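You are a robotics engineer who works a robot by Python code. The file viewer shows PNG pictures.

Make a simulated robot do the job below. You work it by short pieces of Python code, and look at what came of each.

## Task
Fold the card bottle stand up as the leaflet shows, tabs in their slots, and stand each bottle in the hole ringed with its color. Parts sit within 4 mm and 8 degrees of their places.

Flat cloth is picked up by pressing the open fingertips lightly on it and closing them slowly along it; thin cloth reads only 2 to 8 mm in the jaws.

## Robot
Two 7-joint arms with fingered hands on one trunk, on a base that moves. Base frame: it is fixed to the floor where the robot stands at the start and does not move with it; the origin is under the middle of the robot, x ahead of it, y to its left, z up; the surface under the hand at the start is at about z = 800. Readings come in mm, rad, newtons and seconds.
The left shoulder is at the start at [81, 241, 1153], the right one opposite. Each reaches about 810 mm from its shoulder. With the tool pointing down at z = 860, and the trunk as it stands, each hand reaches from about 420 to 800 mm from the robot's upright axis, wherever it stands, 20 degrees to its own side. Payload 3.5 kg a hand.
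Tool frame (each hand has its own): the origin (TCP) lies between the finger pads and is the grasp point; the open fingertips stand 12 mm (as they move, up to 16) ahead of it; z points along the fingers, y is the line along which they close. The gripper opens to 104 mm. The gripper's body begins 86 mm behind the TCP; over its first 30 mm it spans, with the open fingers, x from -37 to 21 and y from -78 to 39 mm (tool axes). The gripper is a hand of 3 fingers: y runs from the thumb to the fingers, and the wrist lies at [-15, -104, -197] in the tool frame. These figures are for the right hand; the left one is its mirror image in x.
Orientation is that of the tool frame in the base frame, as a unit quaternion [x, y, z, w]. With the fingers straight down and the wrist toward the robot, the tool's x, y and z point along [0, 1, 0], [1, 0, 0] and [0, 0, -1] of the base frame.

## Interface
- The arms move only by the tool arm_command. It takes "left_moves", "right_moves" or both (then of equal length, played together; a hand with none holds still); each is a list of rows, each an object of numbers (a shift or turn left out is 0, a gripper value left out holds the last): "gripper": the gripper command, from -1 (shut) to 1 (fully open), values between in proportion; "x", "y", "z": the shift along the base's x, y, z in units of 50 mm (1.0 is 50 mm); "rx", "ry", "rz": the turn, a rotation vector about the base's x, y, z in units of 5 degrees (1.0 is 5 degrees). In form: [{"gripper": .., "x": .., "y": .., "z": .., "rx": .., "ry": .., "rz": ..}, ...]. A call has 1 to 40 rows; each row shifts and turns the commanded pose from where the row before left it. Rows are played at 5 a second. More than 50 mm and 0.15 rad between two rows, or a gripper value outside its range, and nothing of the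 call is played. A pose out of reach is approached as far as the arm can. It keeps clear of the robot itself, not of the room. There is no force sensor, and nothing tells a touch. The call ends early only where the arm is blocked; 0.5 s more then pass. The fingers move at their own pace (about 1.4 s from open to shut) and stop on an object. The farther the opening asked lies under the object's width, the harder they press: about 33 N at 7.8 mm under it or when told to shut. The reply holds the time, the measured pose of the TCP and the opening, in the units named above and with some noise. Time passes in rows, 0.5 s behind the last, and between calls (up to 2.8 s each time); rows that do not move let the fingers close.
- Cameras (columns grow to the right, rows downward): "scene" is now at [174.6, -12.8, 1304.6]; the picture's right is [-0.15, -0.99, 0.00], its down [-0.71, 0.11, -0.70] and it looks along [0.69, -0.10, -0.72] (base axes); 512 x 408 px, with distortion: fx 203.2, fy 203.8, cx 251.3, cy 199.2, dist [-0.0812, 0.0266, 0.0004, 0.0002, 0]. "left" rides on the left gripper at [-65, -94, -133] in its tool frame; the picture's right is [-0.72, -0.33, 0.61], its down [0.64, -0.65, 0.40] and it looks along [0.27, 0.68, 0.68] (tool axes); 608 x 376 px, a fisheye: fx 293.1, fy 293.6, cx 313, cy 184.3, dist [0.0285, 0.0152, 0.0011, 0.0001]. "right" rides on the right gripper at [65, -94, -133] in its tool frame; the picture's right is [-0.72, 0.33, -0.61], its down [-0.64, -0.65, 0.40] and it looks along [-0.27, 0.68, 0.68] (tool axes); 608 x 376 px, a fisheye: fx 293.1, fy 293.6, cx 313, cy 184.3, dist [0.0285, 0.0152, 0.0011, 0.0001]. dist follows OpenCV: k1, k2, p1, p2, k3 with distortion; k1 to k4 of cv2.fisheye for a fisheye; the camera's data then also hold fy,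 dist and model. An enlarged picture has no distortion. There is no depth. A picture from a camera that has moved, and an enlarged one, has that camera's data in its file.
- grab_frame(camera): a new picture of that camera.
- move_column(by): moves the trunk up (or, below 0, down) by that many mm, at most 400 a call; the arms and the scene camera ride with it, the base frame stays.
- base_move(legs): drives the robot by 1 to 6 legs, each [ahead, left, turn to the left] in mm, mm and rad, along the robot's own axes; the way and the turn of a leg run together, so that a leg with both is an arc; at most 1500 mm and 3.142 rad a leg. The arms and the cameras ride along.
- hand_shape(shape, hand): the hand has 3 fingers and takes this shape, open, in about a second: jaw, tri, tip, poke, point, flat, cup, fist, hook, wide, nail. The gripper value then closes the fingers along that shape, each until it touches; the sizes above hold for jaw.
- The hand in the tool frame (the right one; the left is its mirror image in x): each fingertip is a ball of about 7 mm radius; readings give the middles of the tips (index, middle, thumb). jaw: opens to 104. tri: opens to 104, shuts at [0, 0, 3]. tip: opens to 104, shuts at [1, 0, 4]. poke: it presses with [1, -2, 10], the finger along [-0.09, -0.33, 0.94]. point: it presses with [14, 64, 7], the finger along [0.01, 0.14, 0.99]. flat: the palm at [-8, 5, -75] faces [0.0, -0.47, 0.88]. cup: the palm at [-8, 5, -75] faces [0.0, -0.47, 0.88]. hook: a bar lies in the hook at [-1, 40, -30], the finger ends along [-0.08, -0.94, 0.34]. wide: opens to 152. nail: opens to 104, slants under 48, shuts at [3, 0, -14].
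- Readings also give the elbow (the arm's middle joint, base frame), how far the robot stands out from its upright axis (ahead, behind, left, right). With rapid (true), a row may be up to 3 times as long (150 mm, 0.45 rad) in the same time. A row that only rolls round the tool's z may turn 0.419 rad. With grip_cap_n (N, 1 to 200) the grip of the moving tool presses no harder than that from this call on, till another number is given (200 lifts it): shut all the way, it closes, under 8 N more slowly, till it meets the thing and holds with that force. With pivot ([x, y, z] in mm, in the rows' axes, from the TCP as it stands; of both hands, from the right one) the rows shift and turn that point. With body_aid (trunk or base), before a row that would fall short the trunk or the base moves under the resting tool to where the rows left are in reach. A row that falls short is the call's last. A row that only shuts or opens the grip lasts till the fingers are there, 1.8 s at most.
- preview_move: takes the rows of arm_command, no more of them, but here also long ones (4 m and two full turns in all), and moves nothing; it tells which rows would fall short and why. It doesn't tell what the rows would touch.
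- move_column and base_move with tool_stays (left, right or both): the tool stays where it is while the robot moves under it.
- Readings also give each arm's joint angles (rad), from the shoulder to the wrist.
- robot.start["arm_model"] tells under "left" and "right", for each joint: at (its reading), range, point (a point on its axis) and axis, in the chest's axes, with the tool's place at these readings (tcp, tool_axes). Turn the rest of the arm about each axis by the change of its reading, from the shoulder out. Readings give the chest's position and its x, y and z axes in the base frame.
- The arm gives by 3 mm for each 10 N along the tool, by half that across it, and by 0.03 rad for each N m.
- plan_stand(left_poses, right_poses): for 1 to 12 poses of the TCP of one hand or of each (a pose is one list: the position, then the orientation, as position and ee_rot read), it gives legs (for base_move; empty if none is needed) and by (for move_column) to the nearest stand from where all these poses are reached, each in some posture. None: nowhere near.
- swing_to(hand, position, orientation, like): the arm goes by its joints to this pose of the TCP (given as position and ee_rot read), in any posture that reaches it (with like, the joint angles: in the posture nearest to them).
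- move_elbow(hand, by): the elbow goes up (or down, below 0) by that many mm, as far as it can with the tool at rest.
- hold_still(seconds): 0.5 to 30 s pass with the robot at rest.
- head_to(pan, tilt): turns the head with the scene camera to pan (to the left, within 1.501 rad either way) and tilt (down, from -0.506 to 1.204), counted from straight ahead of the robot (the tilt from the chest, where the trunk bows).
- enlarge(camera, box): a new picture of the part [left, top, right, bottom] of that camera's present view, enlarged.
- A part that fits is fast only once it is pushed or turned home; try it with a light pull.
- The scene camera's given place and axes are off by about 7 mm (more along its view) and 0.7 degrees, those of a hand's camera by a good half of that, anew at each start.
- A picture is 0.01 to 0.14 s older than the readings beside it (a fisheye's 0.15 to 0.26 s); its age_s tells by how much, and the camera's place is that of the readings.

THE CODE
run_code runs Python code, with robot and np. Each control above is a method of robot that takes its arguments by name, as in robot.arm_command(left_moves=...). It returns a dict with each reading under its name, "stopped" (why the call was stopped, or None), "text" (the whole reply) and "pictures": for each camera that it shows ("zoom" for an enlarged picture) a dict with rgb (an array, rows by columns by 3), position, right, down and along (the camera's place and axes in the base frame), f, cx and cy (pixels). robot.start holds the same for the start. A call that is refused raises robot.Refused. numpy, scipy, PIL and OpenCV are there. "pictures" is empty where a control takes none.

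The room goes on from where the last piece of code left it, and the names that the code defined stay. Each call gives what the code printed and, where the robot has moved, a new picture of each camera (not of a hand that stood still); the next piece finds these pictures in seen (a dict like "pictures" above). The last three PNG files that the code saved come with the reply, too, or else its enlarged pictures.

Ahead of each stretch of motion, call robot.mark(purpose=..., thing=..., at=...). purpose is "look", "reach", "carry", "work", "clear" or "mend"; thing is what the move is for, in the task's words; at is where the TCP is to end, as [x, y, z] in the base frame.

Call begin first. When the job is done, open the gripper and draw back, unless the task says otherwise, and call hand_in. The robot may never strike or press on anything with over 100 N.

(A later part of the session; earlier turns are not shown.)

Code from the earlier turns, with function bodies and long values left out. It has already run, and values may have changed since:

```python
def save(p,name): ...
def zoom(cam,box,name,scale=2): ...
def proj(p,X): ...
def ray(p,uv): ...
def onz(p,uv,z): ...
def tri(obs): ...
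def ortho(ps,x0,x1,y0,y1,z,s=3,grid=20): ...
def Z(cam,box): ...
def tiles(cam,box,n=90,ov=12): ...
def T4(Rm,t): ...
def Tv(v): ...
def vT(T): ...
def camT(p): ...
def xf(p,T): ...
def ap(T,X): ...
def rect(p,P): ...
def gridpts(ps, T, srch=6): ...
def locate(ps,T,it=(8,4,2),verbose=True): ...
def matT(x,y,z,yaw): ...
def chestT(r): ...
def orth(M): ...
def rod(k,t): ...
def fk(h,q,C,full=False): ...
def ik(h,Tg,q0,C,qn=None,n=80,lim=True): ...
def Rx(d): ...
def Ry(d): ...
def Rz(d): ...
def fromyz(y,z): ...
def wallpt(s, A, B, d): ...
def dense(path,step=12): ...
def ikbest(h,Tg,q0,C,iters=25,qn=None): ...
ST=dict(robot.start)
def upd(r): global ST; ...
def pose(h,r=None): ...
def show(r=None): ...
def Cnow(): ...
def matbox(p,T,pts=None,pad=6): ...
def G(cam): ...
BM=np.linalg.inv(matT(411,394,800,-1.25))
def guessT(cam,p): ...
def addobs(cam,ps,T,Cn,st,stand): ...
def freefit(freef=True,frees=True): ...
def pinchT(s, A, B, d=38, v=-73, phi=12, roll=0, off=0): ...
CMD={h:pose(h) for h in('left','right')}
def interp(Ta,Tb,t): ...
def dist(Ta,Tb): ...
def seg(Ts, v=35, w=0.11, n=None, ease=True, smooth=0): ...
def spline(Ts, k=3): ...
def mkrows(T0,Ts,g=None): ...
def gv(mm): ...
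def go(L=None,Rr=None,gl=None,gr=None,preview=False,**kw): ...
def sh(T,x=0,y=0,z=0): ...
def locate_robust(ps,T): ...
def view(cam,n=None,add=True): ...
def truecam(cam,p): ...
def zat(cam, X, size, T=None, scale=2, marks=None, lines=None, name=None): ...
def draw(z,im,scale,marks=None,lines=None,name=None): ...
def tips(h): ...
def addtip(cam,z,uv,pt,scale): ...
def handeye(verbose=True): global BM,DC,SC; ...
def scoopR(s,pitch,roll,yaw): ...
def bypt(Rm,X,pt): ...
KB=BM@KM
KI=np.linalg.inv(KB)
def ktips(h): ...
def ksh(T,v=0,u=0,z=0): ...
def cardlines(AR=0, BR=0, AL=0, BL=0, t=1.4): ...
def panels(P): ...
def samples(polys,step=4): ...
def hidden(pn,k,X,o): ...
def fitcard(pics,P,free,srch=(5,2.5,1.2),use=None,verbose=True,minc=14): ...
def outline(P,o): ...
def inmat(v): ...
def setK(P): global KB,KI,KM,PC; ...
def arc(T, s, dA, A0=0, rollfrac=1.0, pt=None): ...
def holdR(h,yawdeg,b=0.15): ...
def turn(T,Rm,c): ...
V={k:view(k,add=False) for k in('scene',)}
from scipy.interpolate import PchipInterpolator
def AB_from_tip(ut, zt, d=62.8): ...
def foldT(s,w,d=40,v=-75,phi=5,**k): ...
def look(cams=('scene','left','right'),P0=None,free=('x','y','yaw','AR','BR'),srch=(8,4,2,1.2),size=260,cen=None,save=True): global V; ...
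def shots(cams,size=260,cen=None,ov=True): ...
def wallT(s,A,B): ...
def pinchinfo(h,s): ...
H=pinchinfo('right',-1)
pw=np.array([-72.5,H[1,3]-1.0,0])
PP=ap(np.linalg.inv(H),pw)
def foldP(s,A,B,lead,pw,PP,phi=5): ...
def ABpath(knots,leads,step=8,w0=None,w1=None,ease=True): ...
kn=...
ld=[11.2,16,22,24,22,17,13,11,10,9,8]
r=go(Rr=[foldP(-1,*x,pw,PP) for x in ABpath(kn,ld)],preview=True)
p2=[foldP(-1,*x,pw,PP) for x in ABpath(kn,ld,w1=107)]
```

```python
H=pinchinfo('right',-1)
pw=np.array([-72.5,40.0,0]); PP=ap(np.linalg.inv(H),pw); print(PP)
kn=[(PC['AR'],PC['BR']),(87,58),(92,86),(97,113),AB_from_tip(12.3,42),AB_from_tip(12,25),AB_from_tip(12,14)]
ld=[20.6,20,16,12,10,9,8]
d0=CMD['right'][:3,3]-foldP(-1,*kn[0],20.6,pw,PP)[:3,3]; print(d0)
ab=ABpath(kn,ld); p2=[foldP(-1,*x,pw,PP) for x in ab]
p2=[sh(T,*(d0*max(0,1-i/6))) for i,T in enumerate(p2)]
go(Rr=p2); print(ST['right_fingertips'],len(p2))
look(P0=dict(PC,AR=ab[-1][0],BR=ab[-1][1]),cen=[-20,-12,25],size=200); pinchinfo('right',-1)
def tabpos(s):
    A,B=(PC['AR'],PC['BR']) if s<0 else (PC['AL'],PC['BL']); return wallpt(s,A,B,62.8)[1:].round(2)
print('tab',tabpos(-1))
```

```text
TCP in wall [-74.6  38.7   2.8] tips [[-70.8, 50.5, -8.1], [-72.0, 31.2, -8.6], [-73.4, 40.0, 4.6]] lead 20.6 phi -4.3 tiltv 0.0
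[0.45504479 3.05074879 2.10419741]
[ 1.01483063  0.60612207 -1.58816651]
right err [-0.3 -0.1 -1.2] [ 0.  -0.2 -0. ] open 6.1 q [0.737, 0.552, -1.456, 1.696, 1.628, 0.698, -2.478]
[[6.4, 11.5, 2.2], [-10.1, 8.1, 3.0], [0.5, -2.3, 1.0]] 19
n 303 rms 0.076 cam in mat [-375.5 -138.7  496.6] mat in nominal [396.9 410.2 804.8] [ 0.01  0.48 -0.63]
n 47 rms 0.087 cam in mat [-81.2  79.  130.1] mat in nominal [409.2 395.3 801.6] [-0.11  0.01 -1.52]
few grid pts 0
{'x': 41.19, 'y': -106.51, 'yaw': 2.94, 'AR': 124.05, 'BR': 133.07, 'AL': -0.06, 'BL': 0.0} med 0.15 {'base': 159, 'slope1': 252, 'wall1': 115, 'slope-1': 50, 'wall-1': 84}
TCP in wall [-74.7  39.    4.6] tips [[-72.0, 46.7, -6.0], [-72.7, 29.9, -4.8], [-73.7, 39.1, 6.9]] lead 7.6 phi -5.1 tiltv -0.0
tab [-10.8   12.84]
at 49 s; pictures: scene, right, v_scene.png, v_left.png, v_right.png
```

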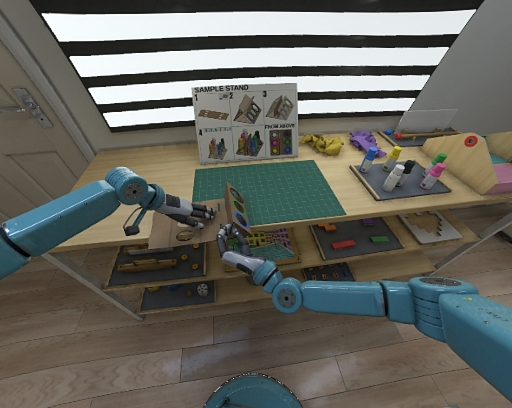

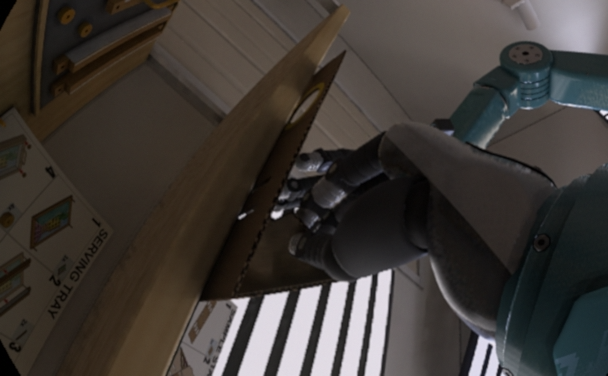

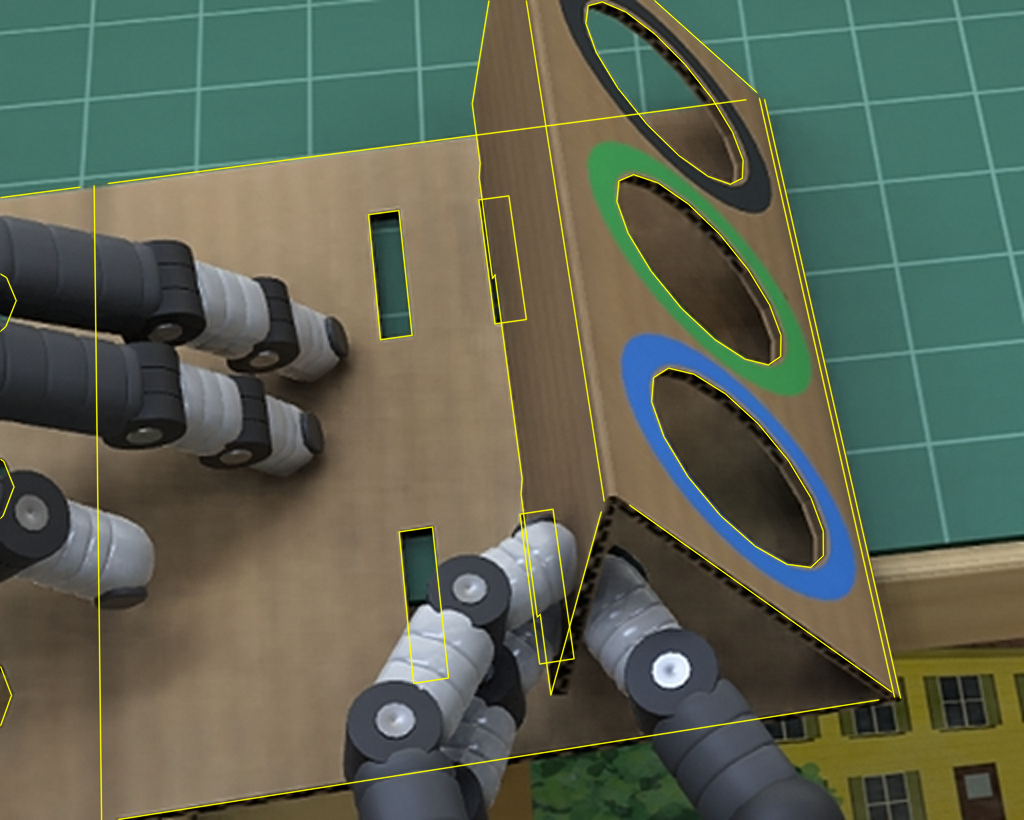

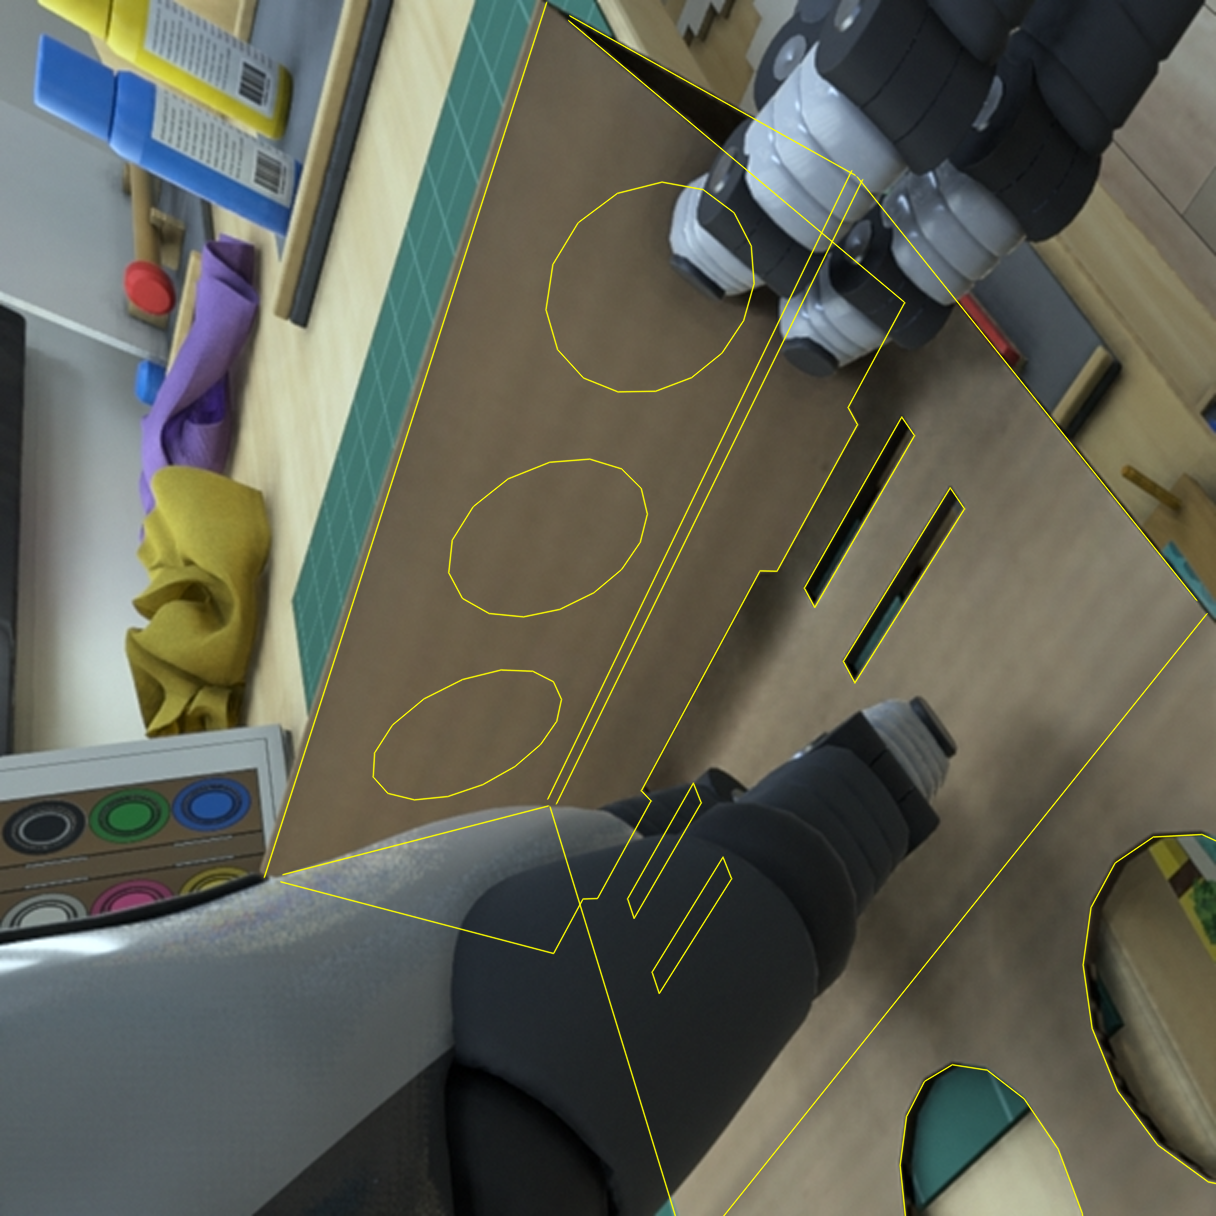

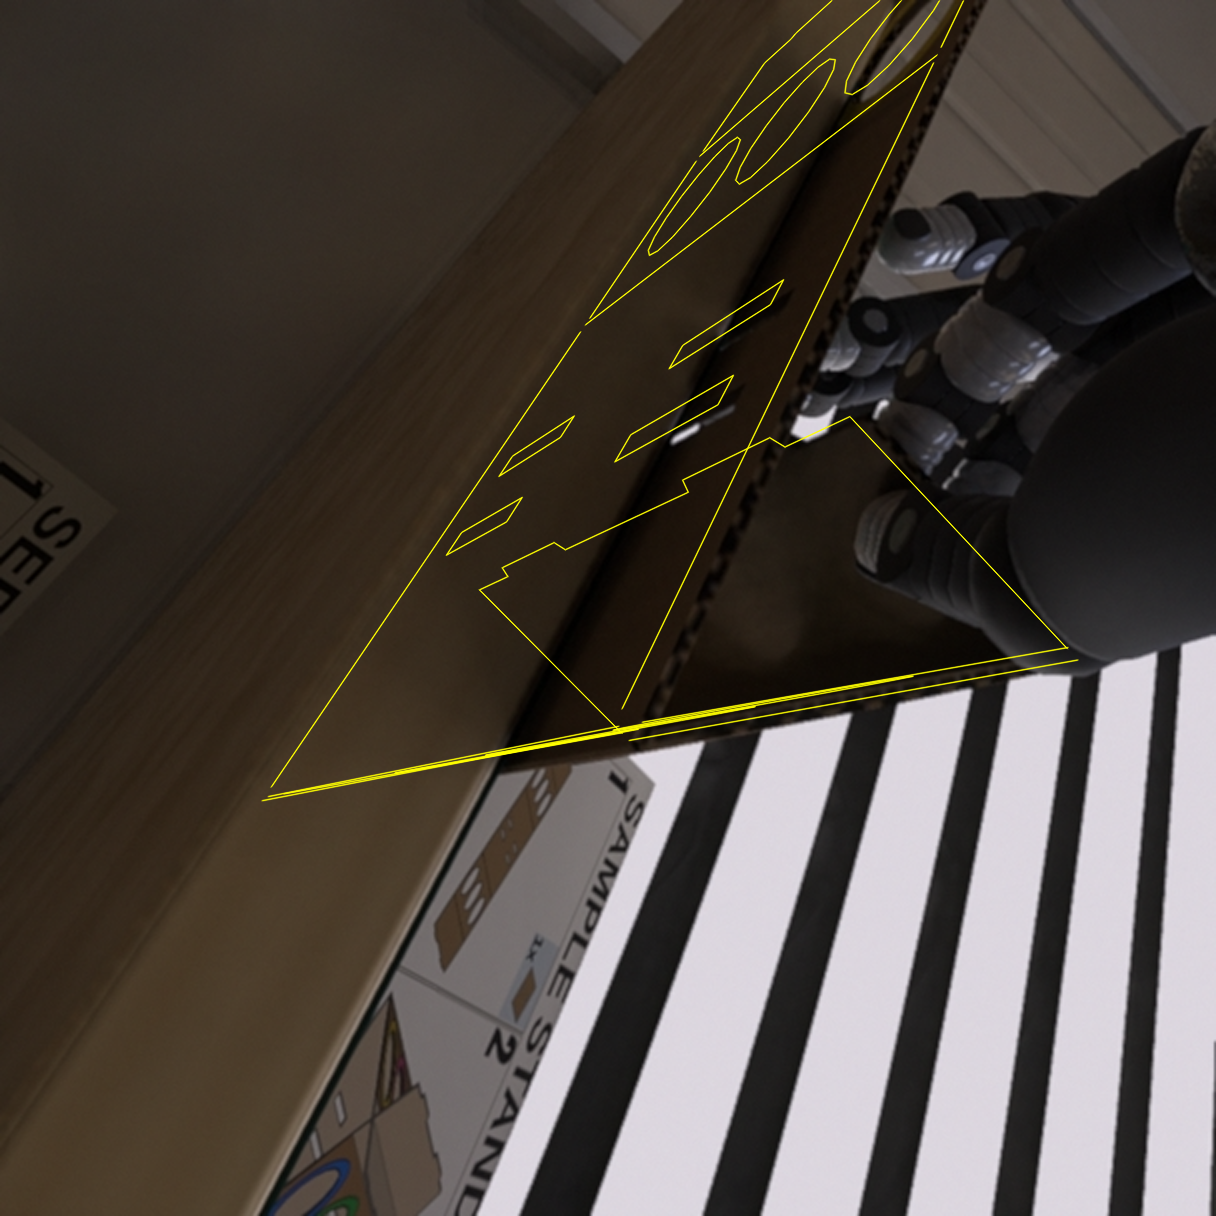

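```python
def insert_path(h,s,targets,pw,lead=None):
    A0,B0=(PC['AR'],PC['BR']) if s<0 else (PC['AL'],PC['BL'])
    Wc=wallT(s,A0,B0); X0=ap(Wc,pw); out=[]
    for ut,zt in targets:
        A,B=AB_from_tip(ut,zt); X=ap(wallT(s,A,B),pw)
        T=KI@CMD[h]; T=turn(T,Rx(s*(A+B-A0-B0)*(1 if lead is None else lead)),X0); T[:3,3]+=X-X0; out.append(KB@T)
    return out
p3=insert_path('right',-1,[(11.4,10.5),(11.9,7),(12,4),(12,1.5),(12,-0.5),(12,-1.3)],pw)
go(Rr=p3); print(ST['right_fingertips'])
look(cams=('scene','left'),P0=dict(PC,AR=135,BR=135),cen=[-20,-12,15],size=150,srch=(4,2,1.2)); pinchinfo('right',-1); print('tab',tabpos(-1))
shots(('scene','left'),150,[-20,-12,15],ov=False)
```

```text
right err [-0.3  0.   1.4] [ 0.2 -0.3  0.1] open 6.0 q [0.763, 0.555, -1.463, 1.749, 1.927, 0.618, -2.934]
[[6.6, 10.3, 2.7], [-11.1, 8.5, 3.1], [0.5, -2.3, 1.0]]
n 308 rms 0.076 cam in mat [-376.  -139.1  496.7] mat in nominal [396.9 410.  804.7] [ 0.01  0.48 -0.63]
n 115 rms 0.078 cam in mat [-81.5  78.7 130.3] mat in nominal [409.3 395.2 801.5] [-0.11  0.01 -1.48]
{'x': 41.21, 'y': -106.35, 'yaw': 2.92, 'AR': 134.05, 'BR': 131.57, 'AL': -0.06, 'BL': 0.0} med 0.17 {'base': 131, 'slope1': 233, 'wall1': 122, 'slope-1': 72, 'wall-1': 14}
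TCP in wall [-74.8  39.    5.6] tips [[-71.5, 47.6, -2.9], [-72.8, 30.0, -5.3], [-73.7, 38.9, 7.9]] lead 13.7 phi -5.1 tiltv -0.1
tab [-8.13  1.81]
at 51 s; pictures: scene, right, v_scene.png, v_left.png
```

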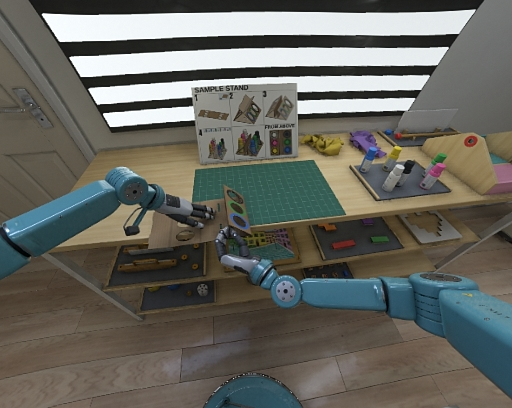

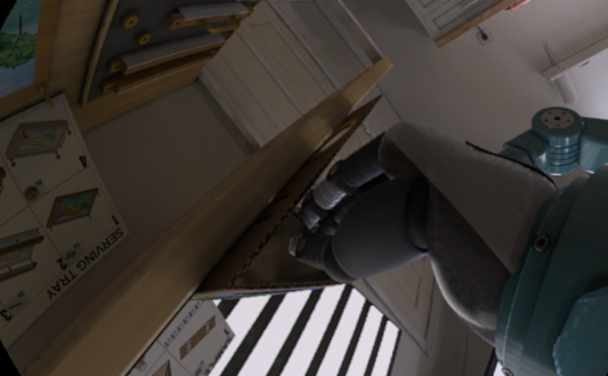

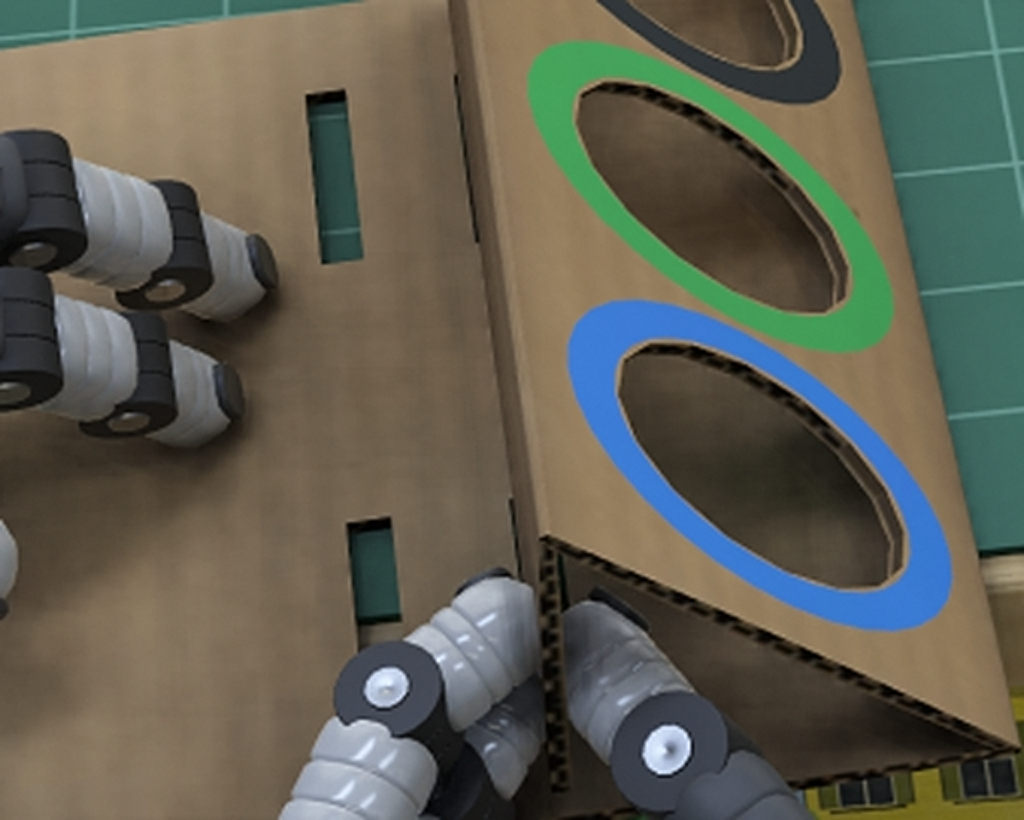

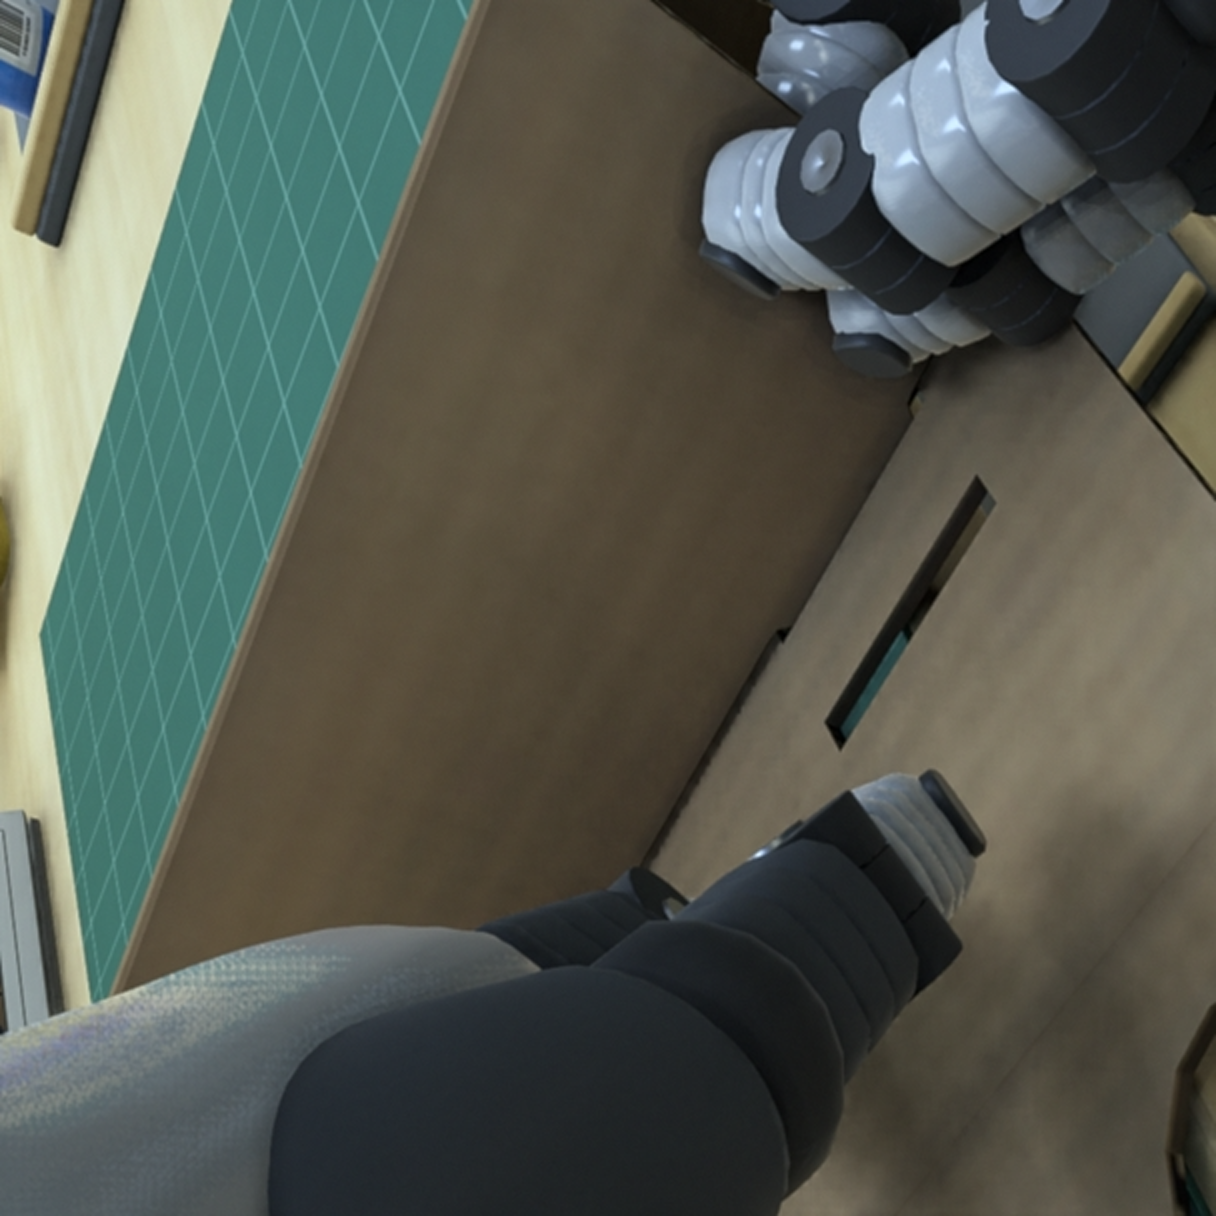

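```python
def lines_for(k,P): 
    o=ap(V[k]['T'],V[k]['p']['position']); return [ap(BM,l) for l in outline(P,o)]
Ph=dict(PC,AR=135.3,BR=134)
z,im=zat('left',ap(KB,[-44,-10,3]),75,T=V['left']['T'],name='a.png')
draw(z,im,2,lines=lines_for('left',Ph),name='b.png')
z,im=zat('scene',ap(KB,[-60,-20,25]),34,T=V['scene']['T'],lines=lines_for('scene',Ph),name='c.png')
```

```text
at 51 s; pictures: a.png, b.png, c.png
```

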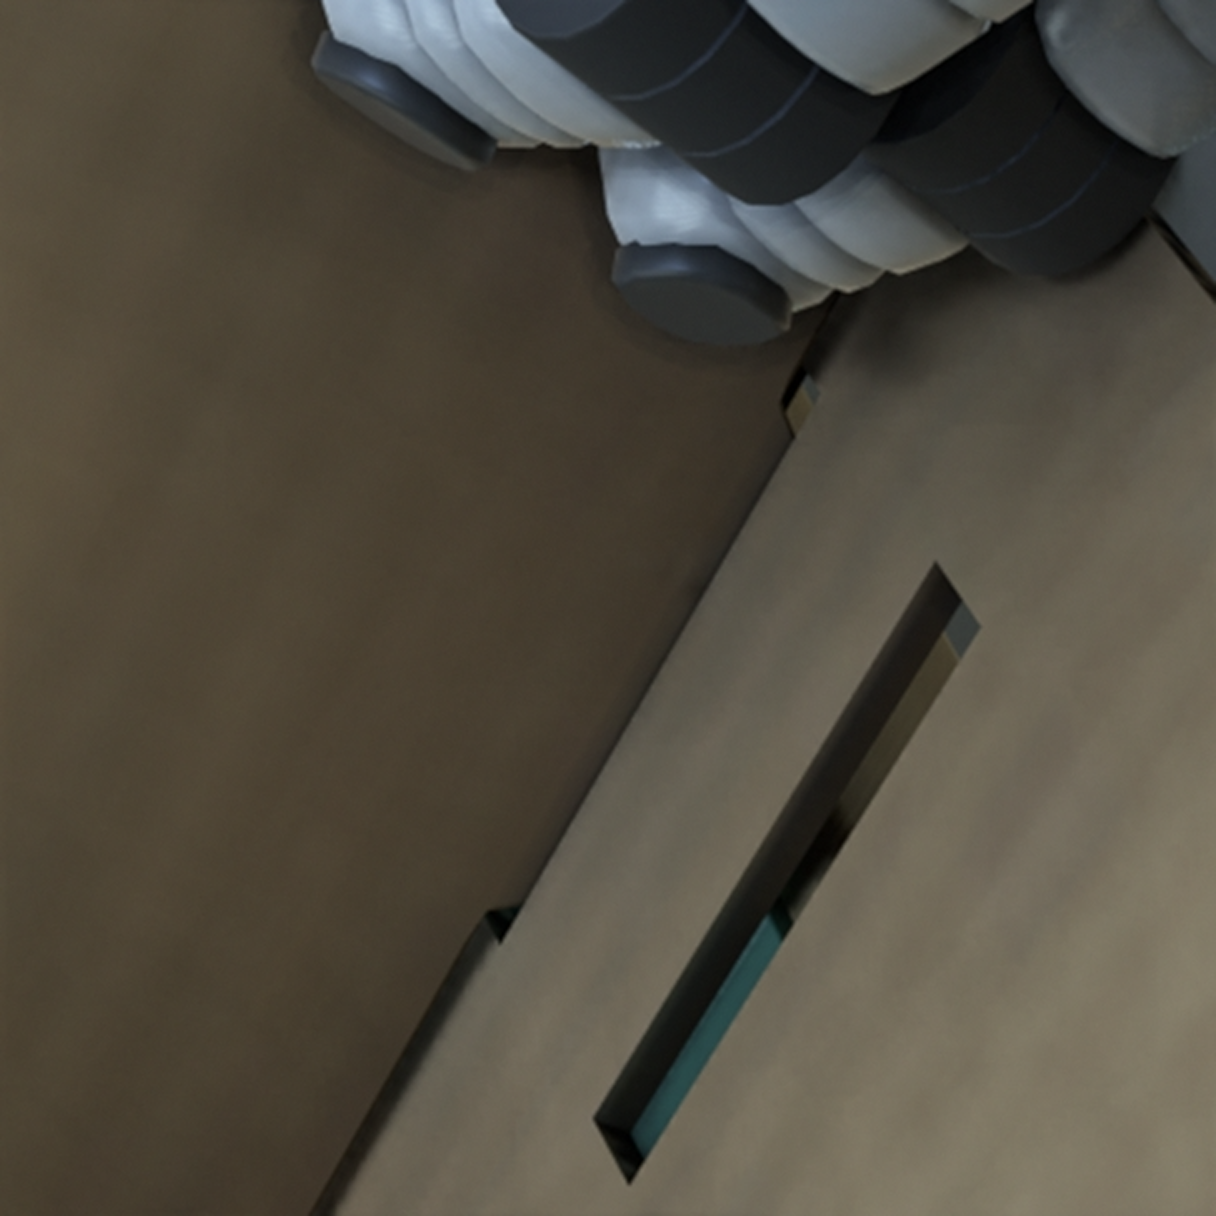

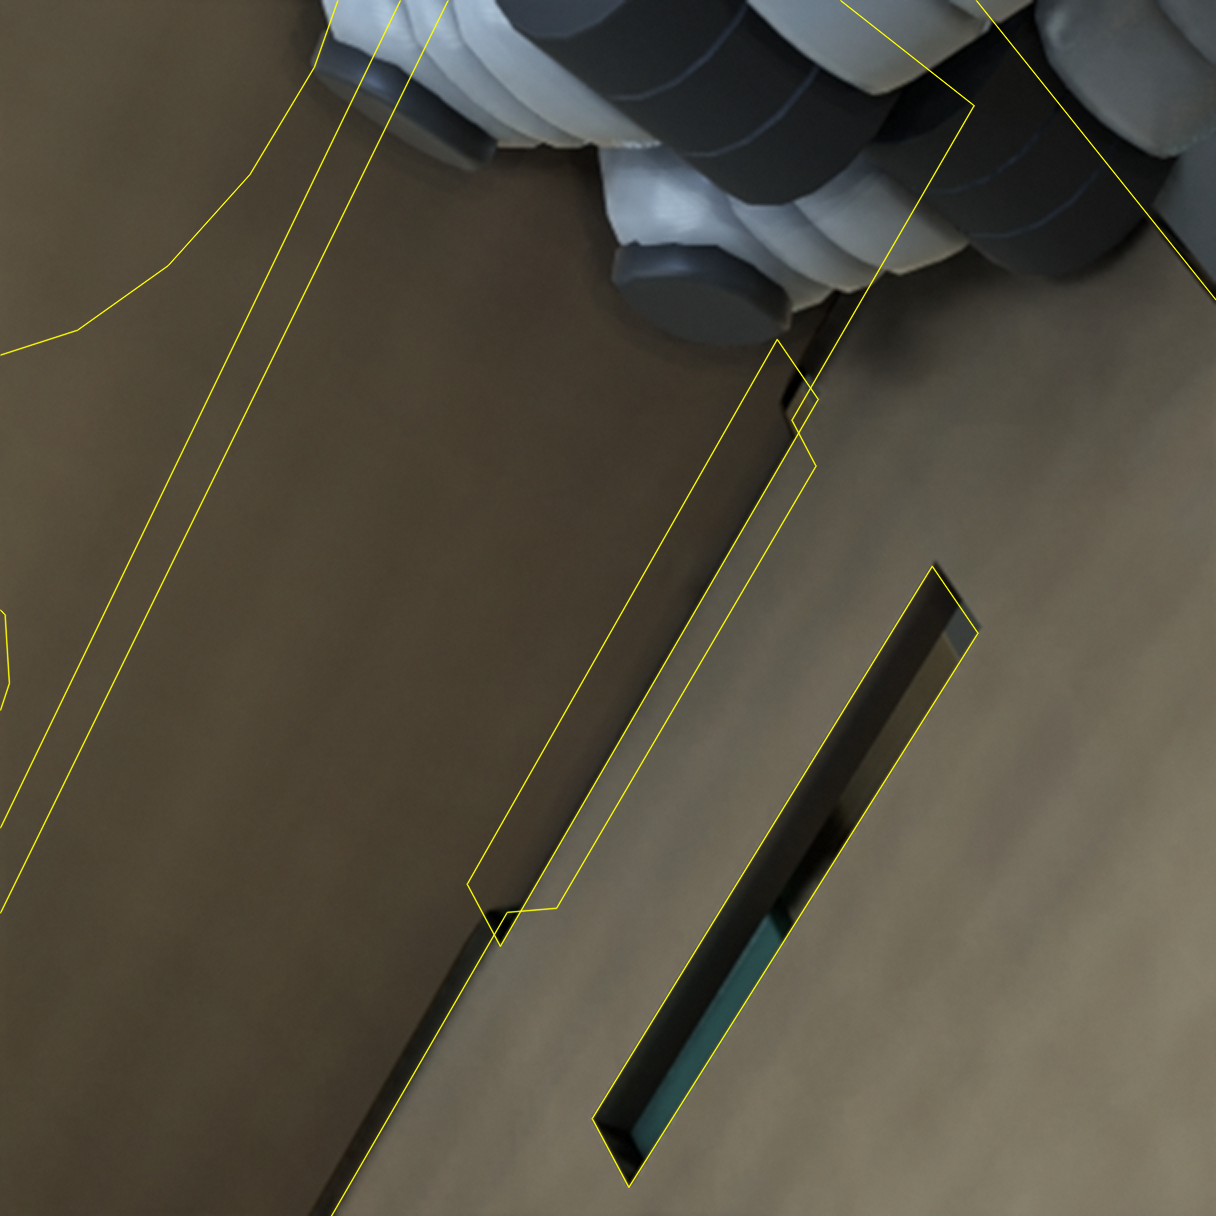

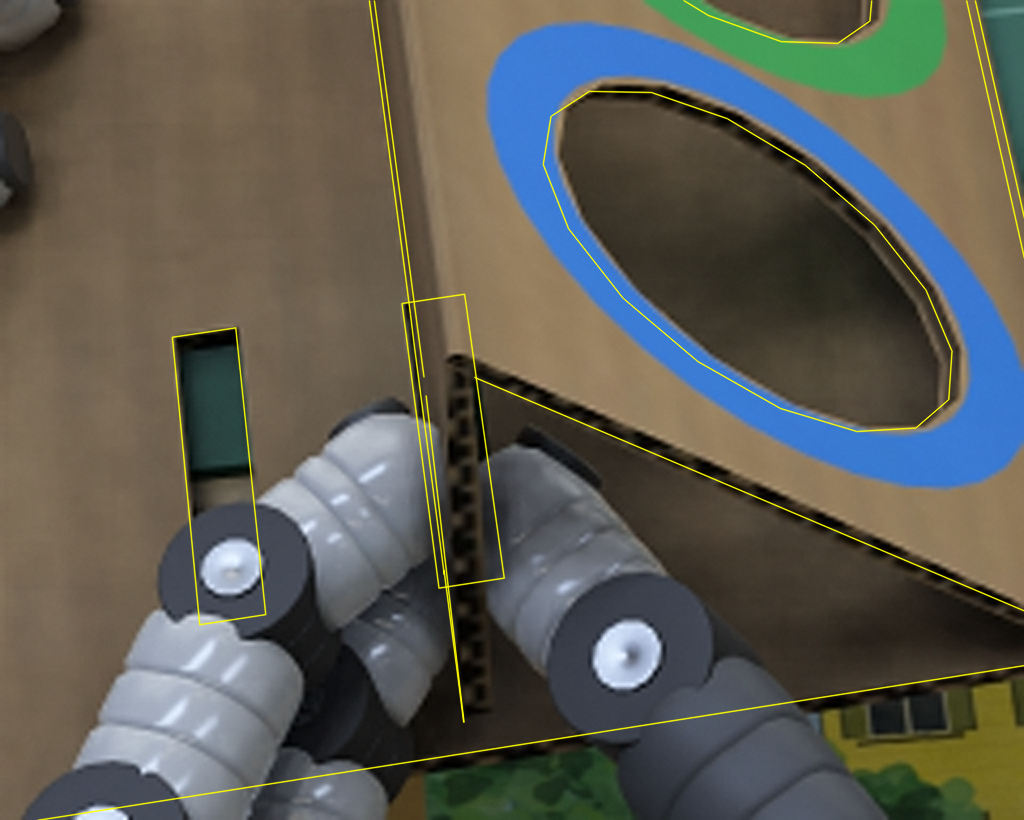

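```python
X0=ap(KB,ap(wallT(-1,134.5,134.5),pw))
T=ksh(turn(CMD['right'],KB[:3,:3]@Rx(5)@KB[:3,:3].T,X0),z=-2.2)
go(Rr=seg([CMD['right'],T],n=3)); print(ST['right_fingertips'],(KI@pose('right'))[:3,3])
V={k:view(k,add=False) for k in('scene','left')}
z,im=zat('left',ap(KB,[-44,-10,3]),75,T=V['left']['T'],name='a.png')
draw(z,im,2,lines=lines_for('left',Ph),name='b.png')
z,im=zat('scene',ap(KB,[-60,-20,25]),34,T=V['scene']['T'],lines=lines_for('scene',Ph),name='c.png')
```

```text
right err [-0.1 -0.7  4. ] [-0.1 -0.2  0.3] open 5.9 q [0.738, 0.546, -1.445, 1.716, 1.792, 0.625, -2.759]
[[5.3, 10.0, 2.3], [-9.8, 8.7, 2.6], [-0.2, -2.3, 1.7]] [-74.61669186 -16.22377765  25.19405706]
n 307 rms 0.076 cam in mat [-376.1 -138.8  496.7] mat in nominal [396.9 410.1 804.8] [ 0.01  0.48 -0.64]
n 117 rms 0.07 cam in mat [-81.6  78.9 130.4] mat in nominal [409.2 395.5 801.6] [-0.14  0.03 -1.5 ]
at 52 s; pictures: scene, right, left, a.png, b.png, c.png
```

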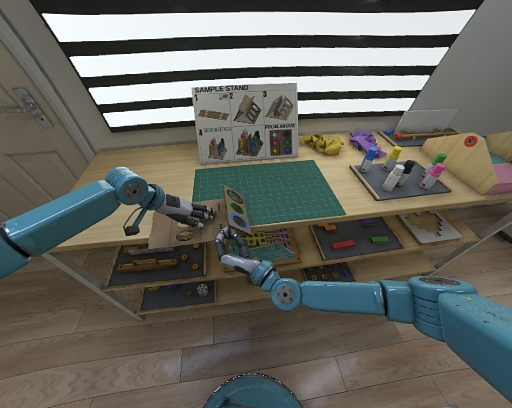

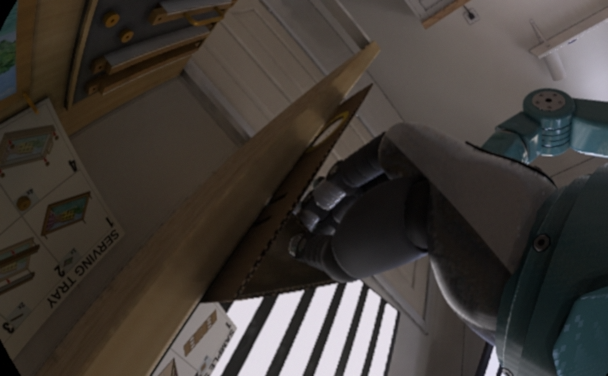

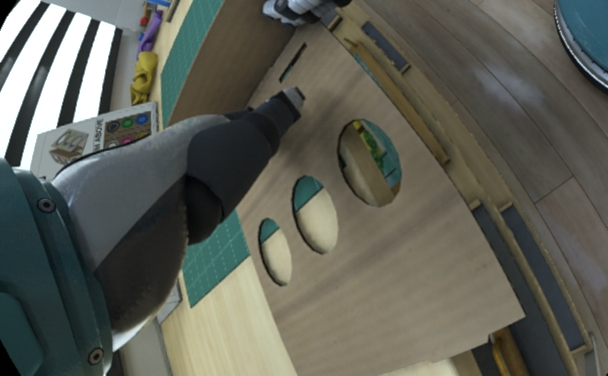

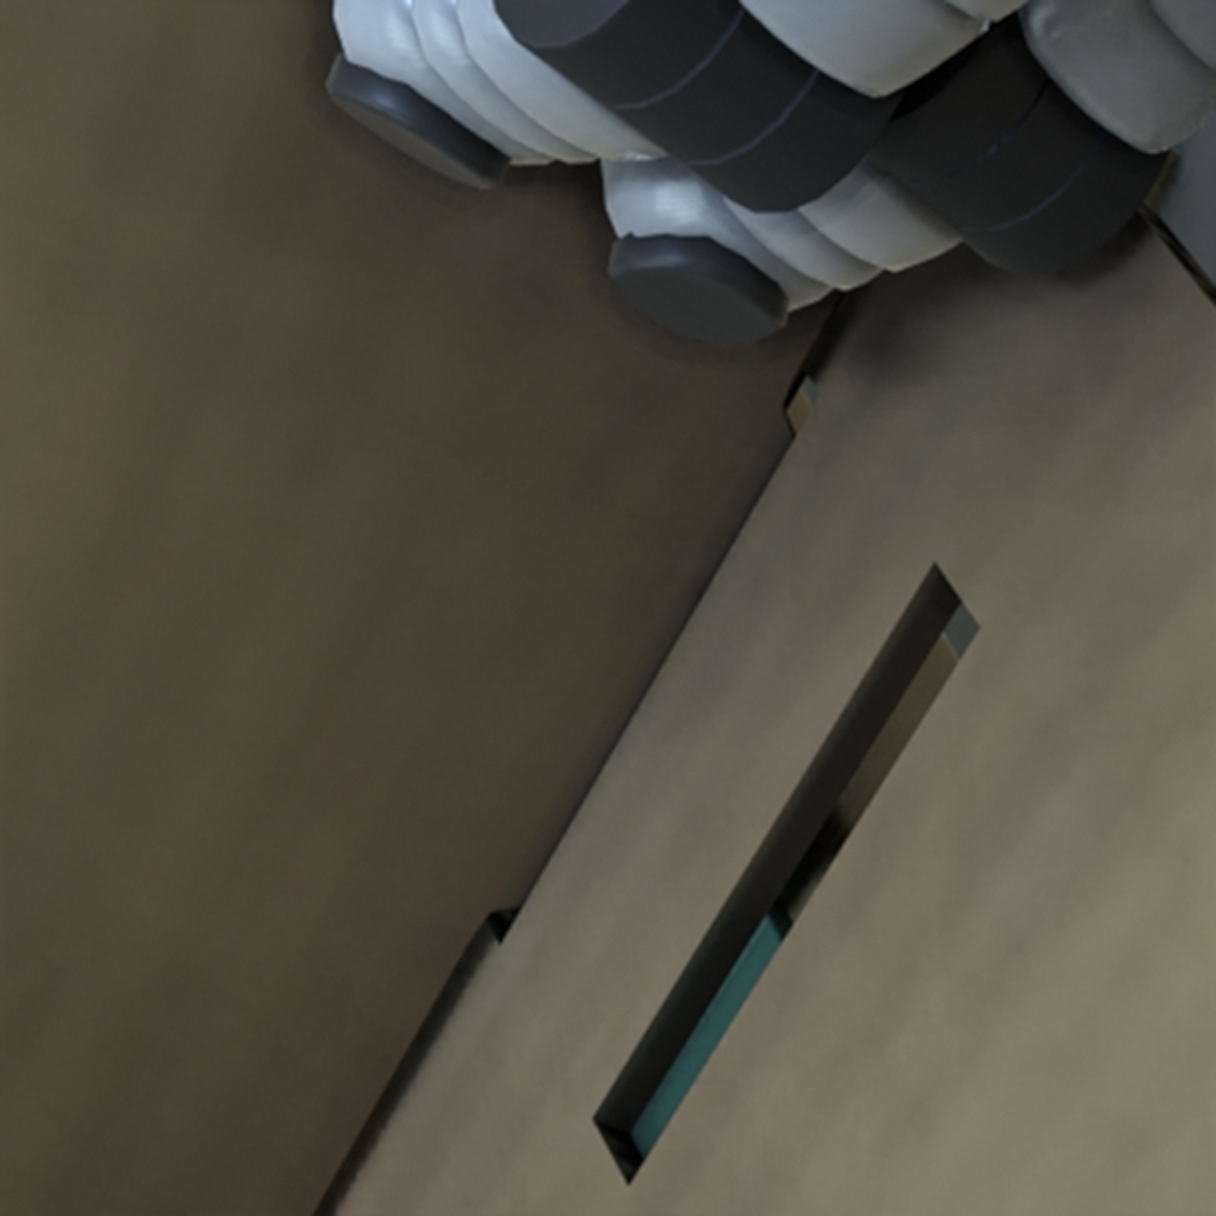

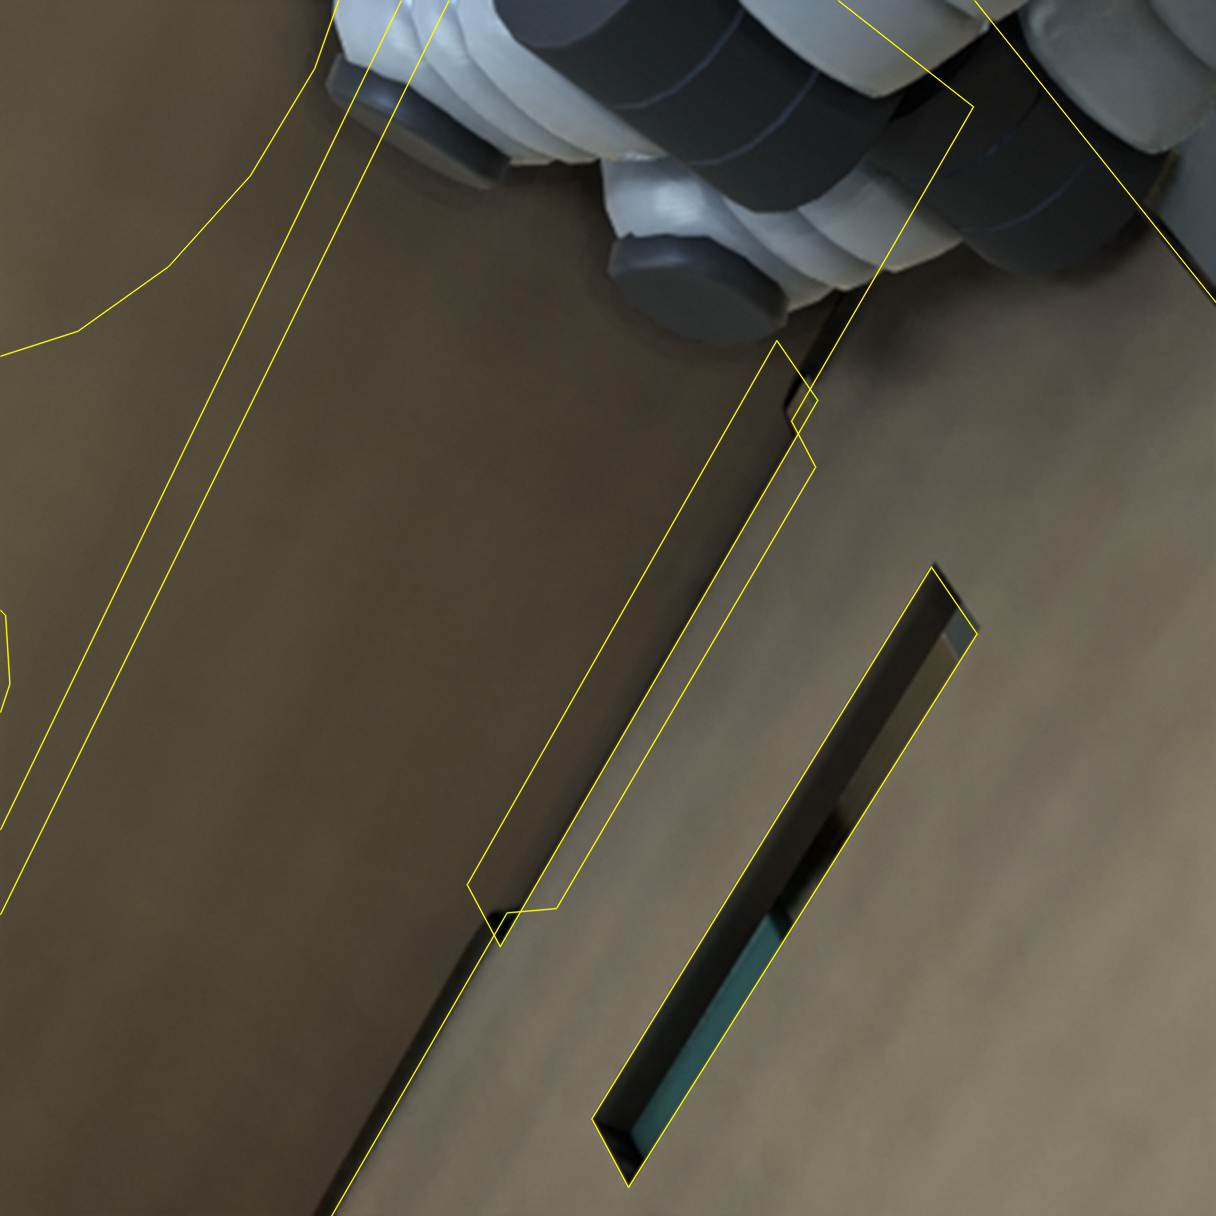

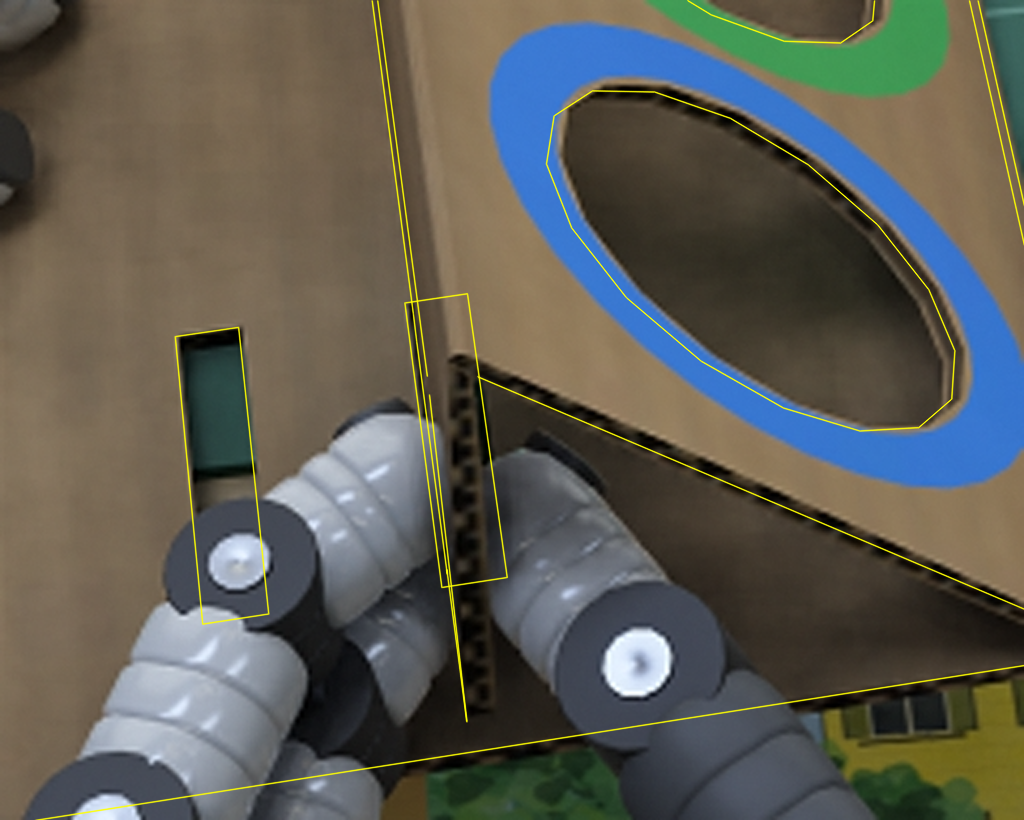

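```python
T0=CMD['right']; T1=ksh(T0,z=3.2); T2=ksh(T1,u=4.5,z=0.5)
robot.mark(purpose='clear',thing='card bottle stand (right wall)',at=ksh(T2,v=-40)[:3,3].round().tolist())
go(Rr=[T1,ksh(T1,u=2),T2,T2,T2],gr=[-1,gv(13),gv(13),gv(13),gv(13)]); print(ST['right_fingertips'],(KI@pose('right'))[:3,3])
V={k:view(k,add=False) for k in('scene','left')}
z,im=zat('left',ap(KB,[-44,-10,3]),110,T=V['left']['T'],name='a.png')
z,im=zat('scene',ap(KB,[-30,-20,25]),60,T=V['scene']['T'],lines=lines_for('scene',Ph),name='c.png')
```

```text
right err [-1.7 -0.8 -0.4] [-0.3  0.1  0.1] open 10.2 q [0.737, 0.539, -1.445, 1.721, 1.819, 0.623, -2.786]
[[6.2, 9.5, 2.8], [-9.9, 11.9, 4.7], [-0.9, -7.4, 1.7]] [-76.17885791 -11.77297579  24.49405706]
n 307 rms 0.075 cam in mat [-375.4 -138.8  496.6] mat in nominal [396.9 410.  804.7] [ 0.01  0.48 -0.63]
n 118 rms 0.074 cam in mat [-81.3  79.1 130.1] mat in nominal [411.3 395.2 800.3] [-0.13  0.05 -1.38]
at 53 s; pictures: scene, right, a.png, c.png
```

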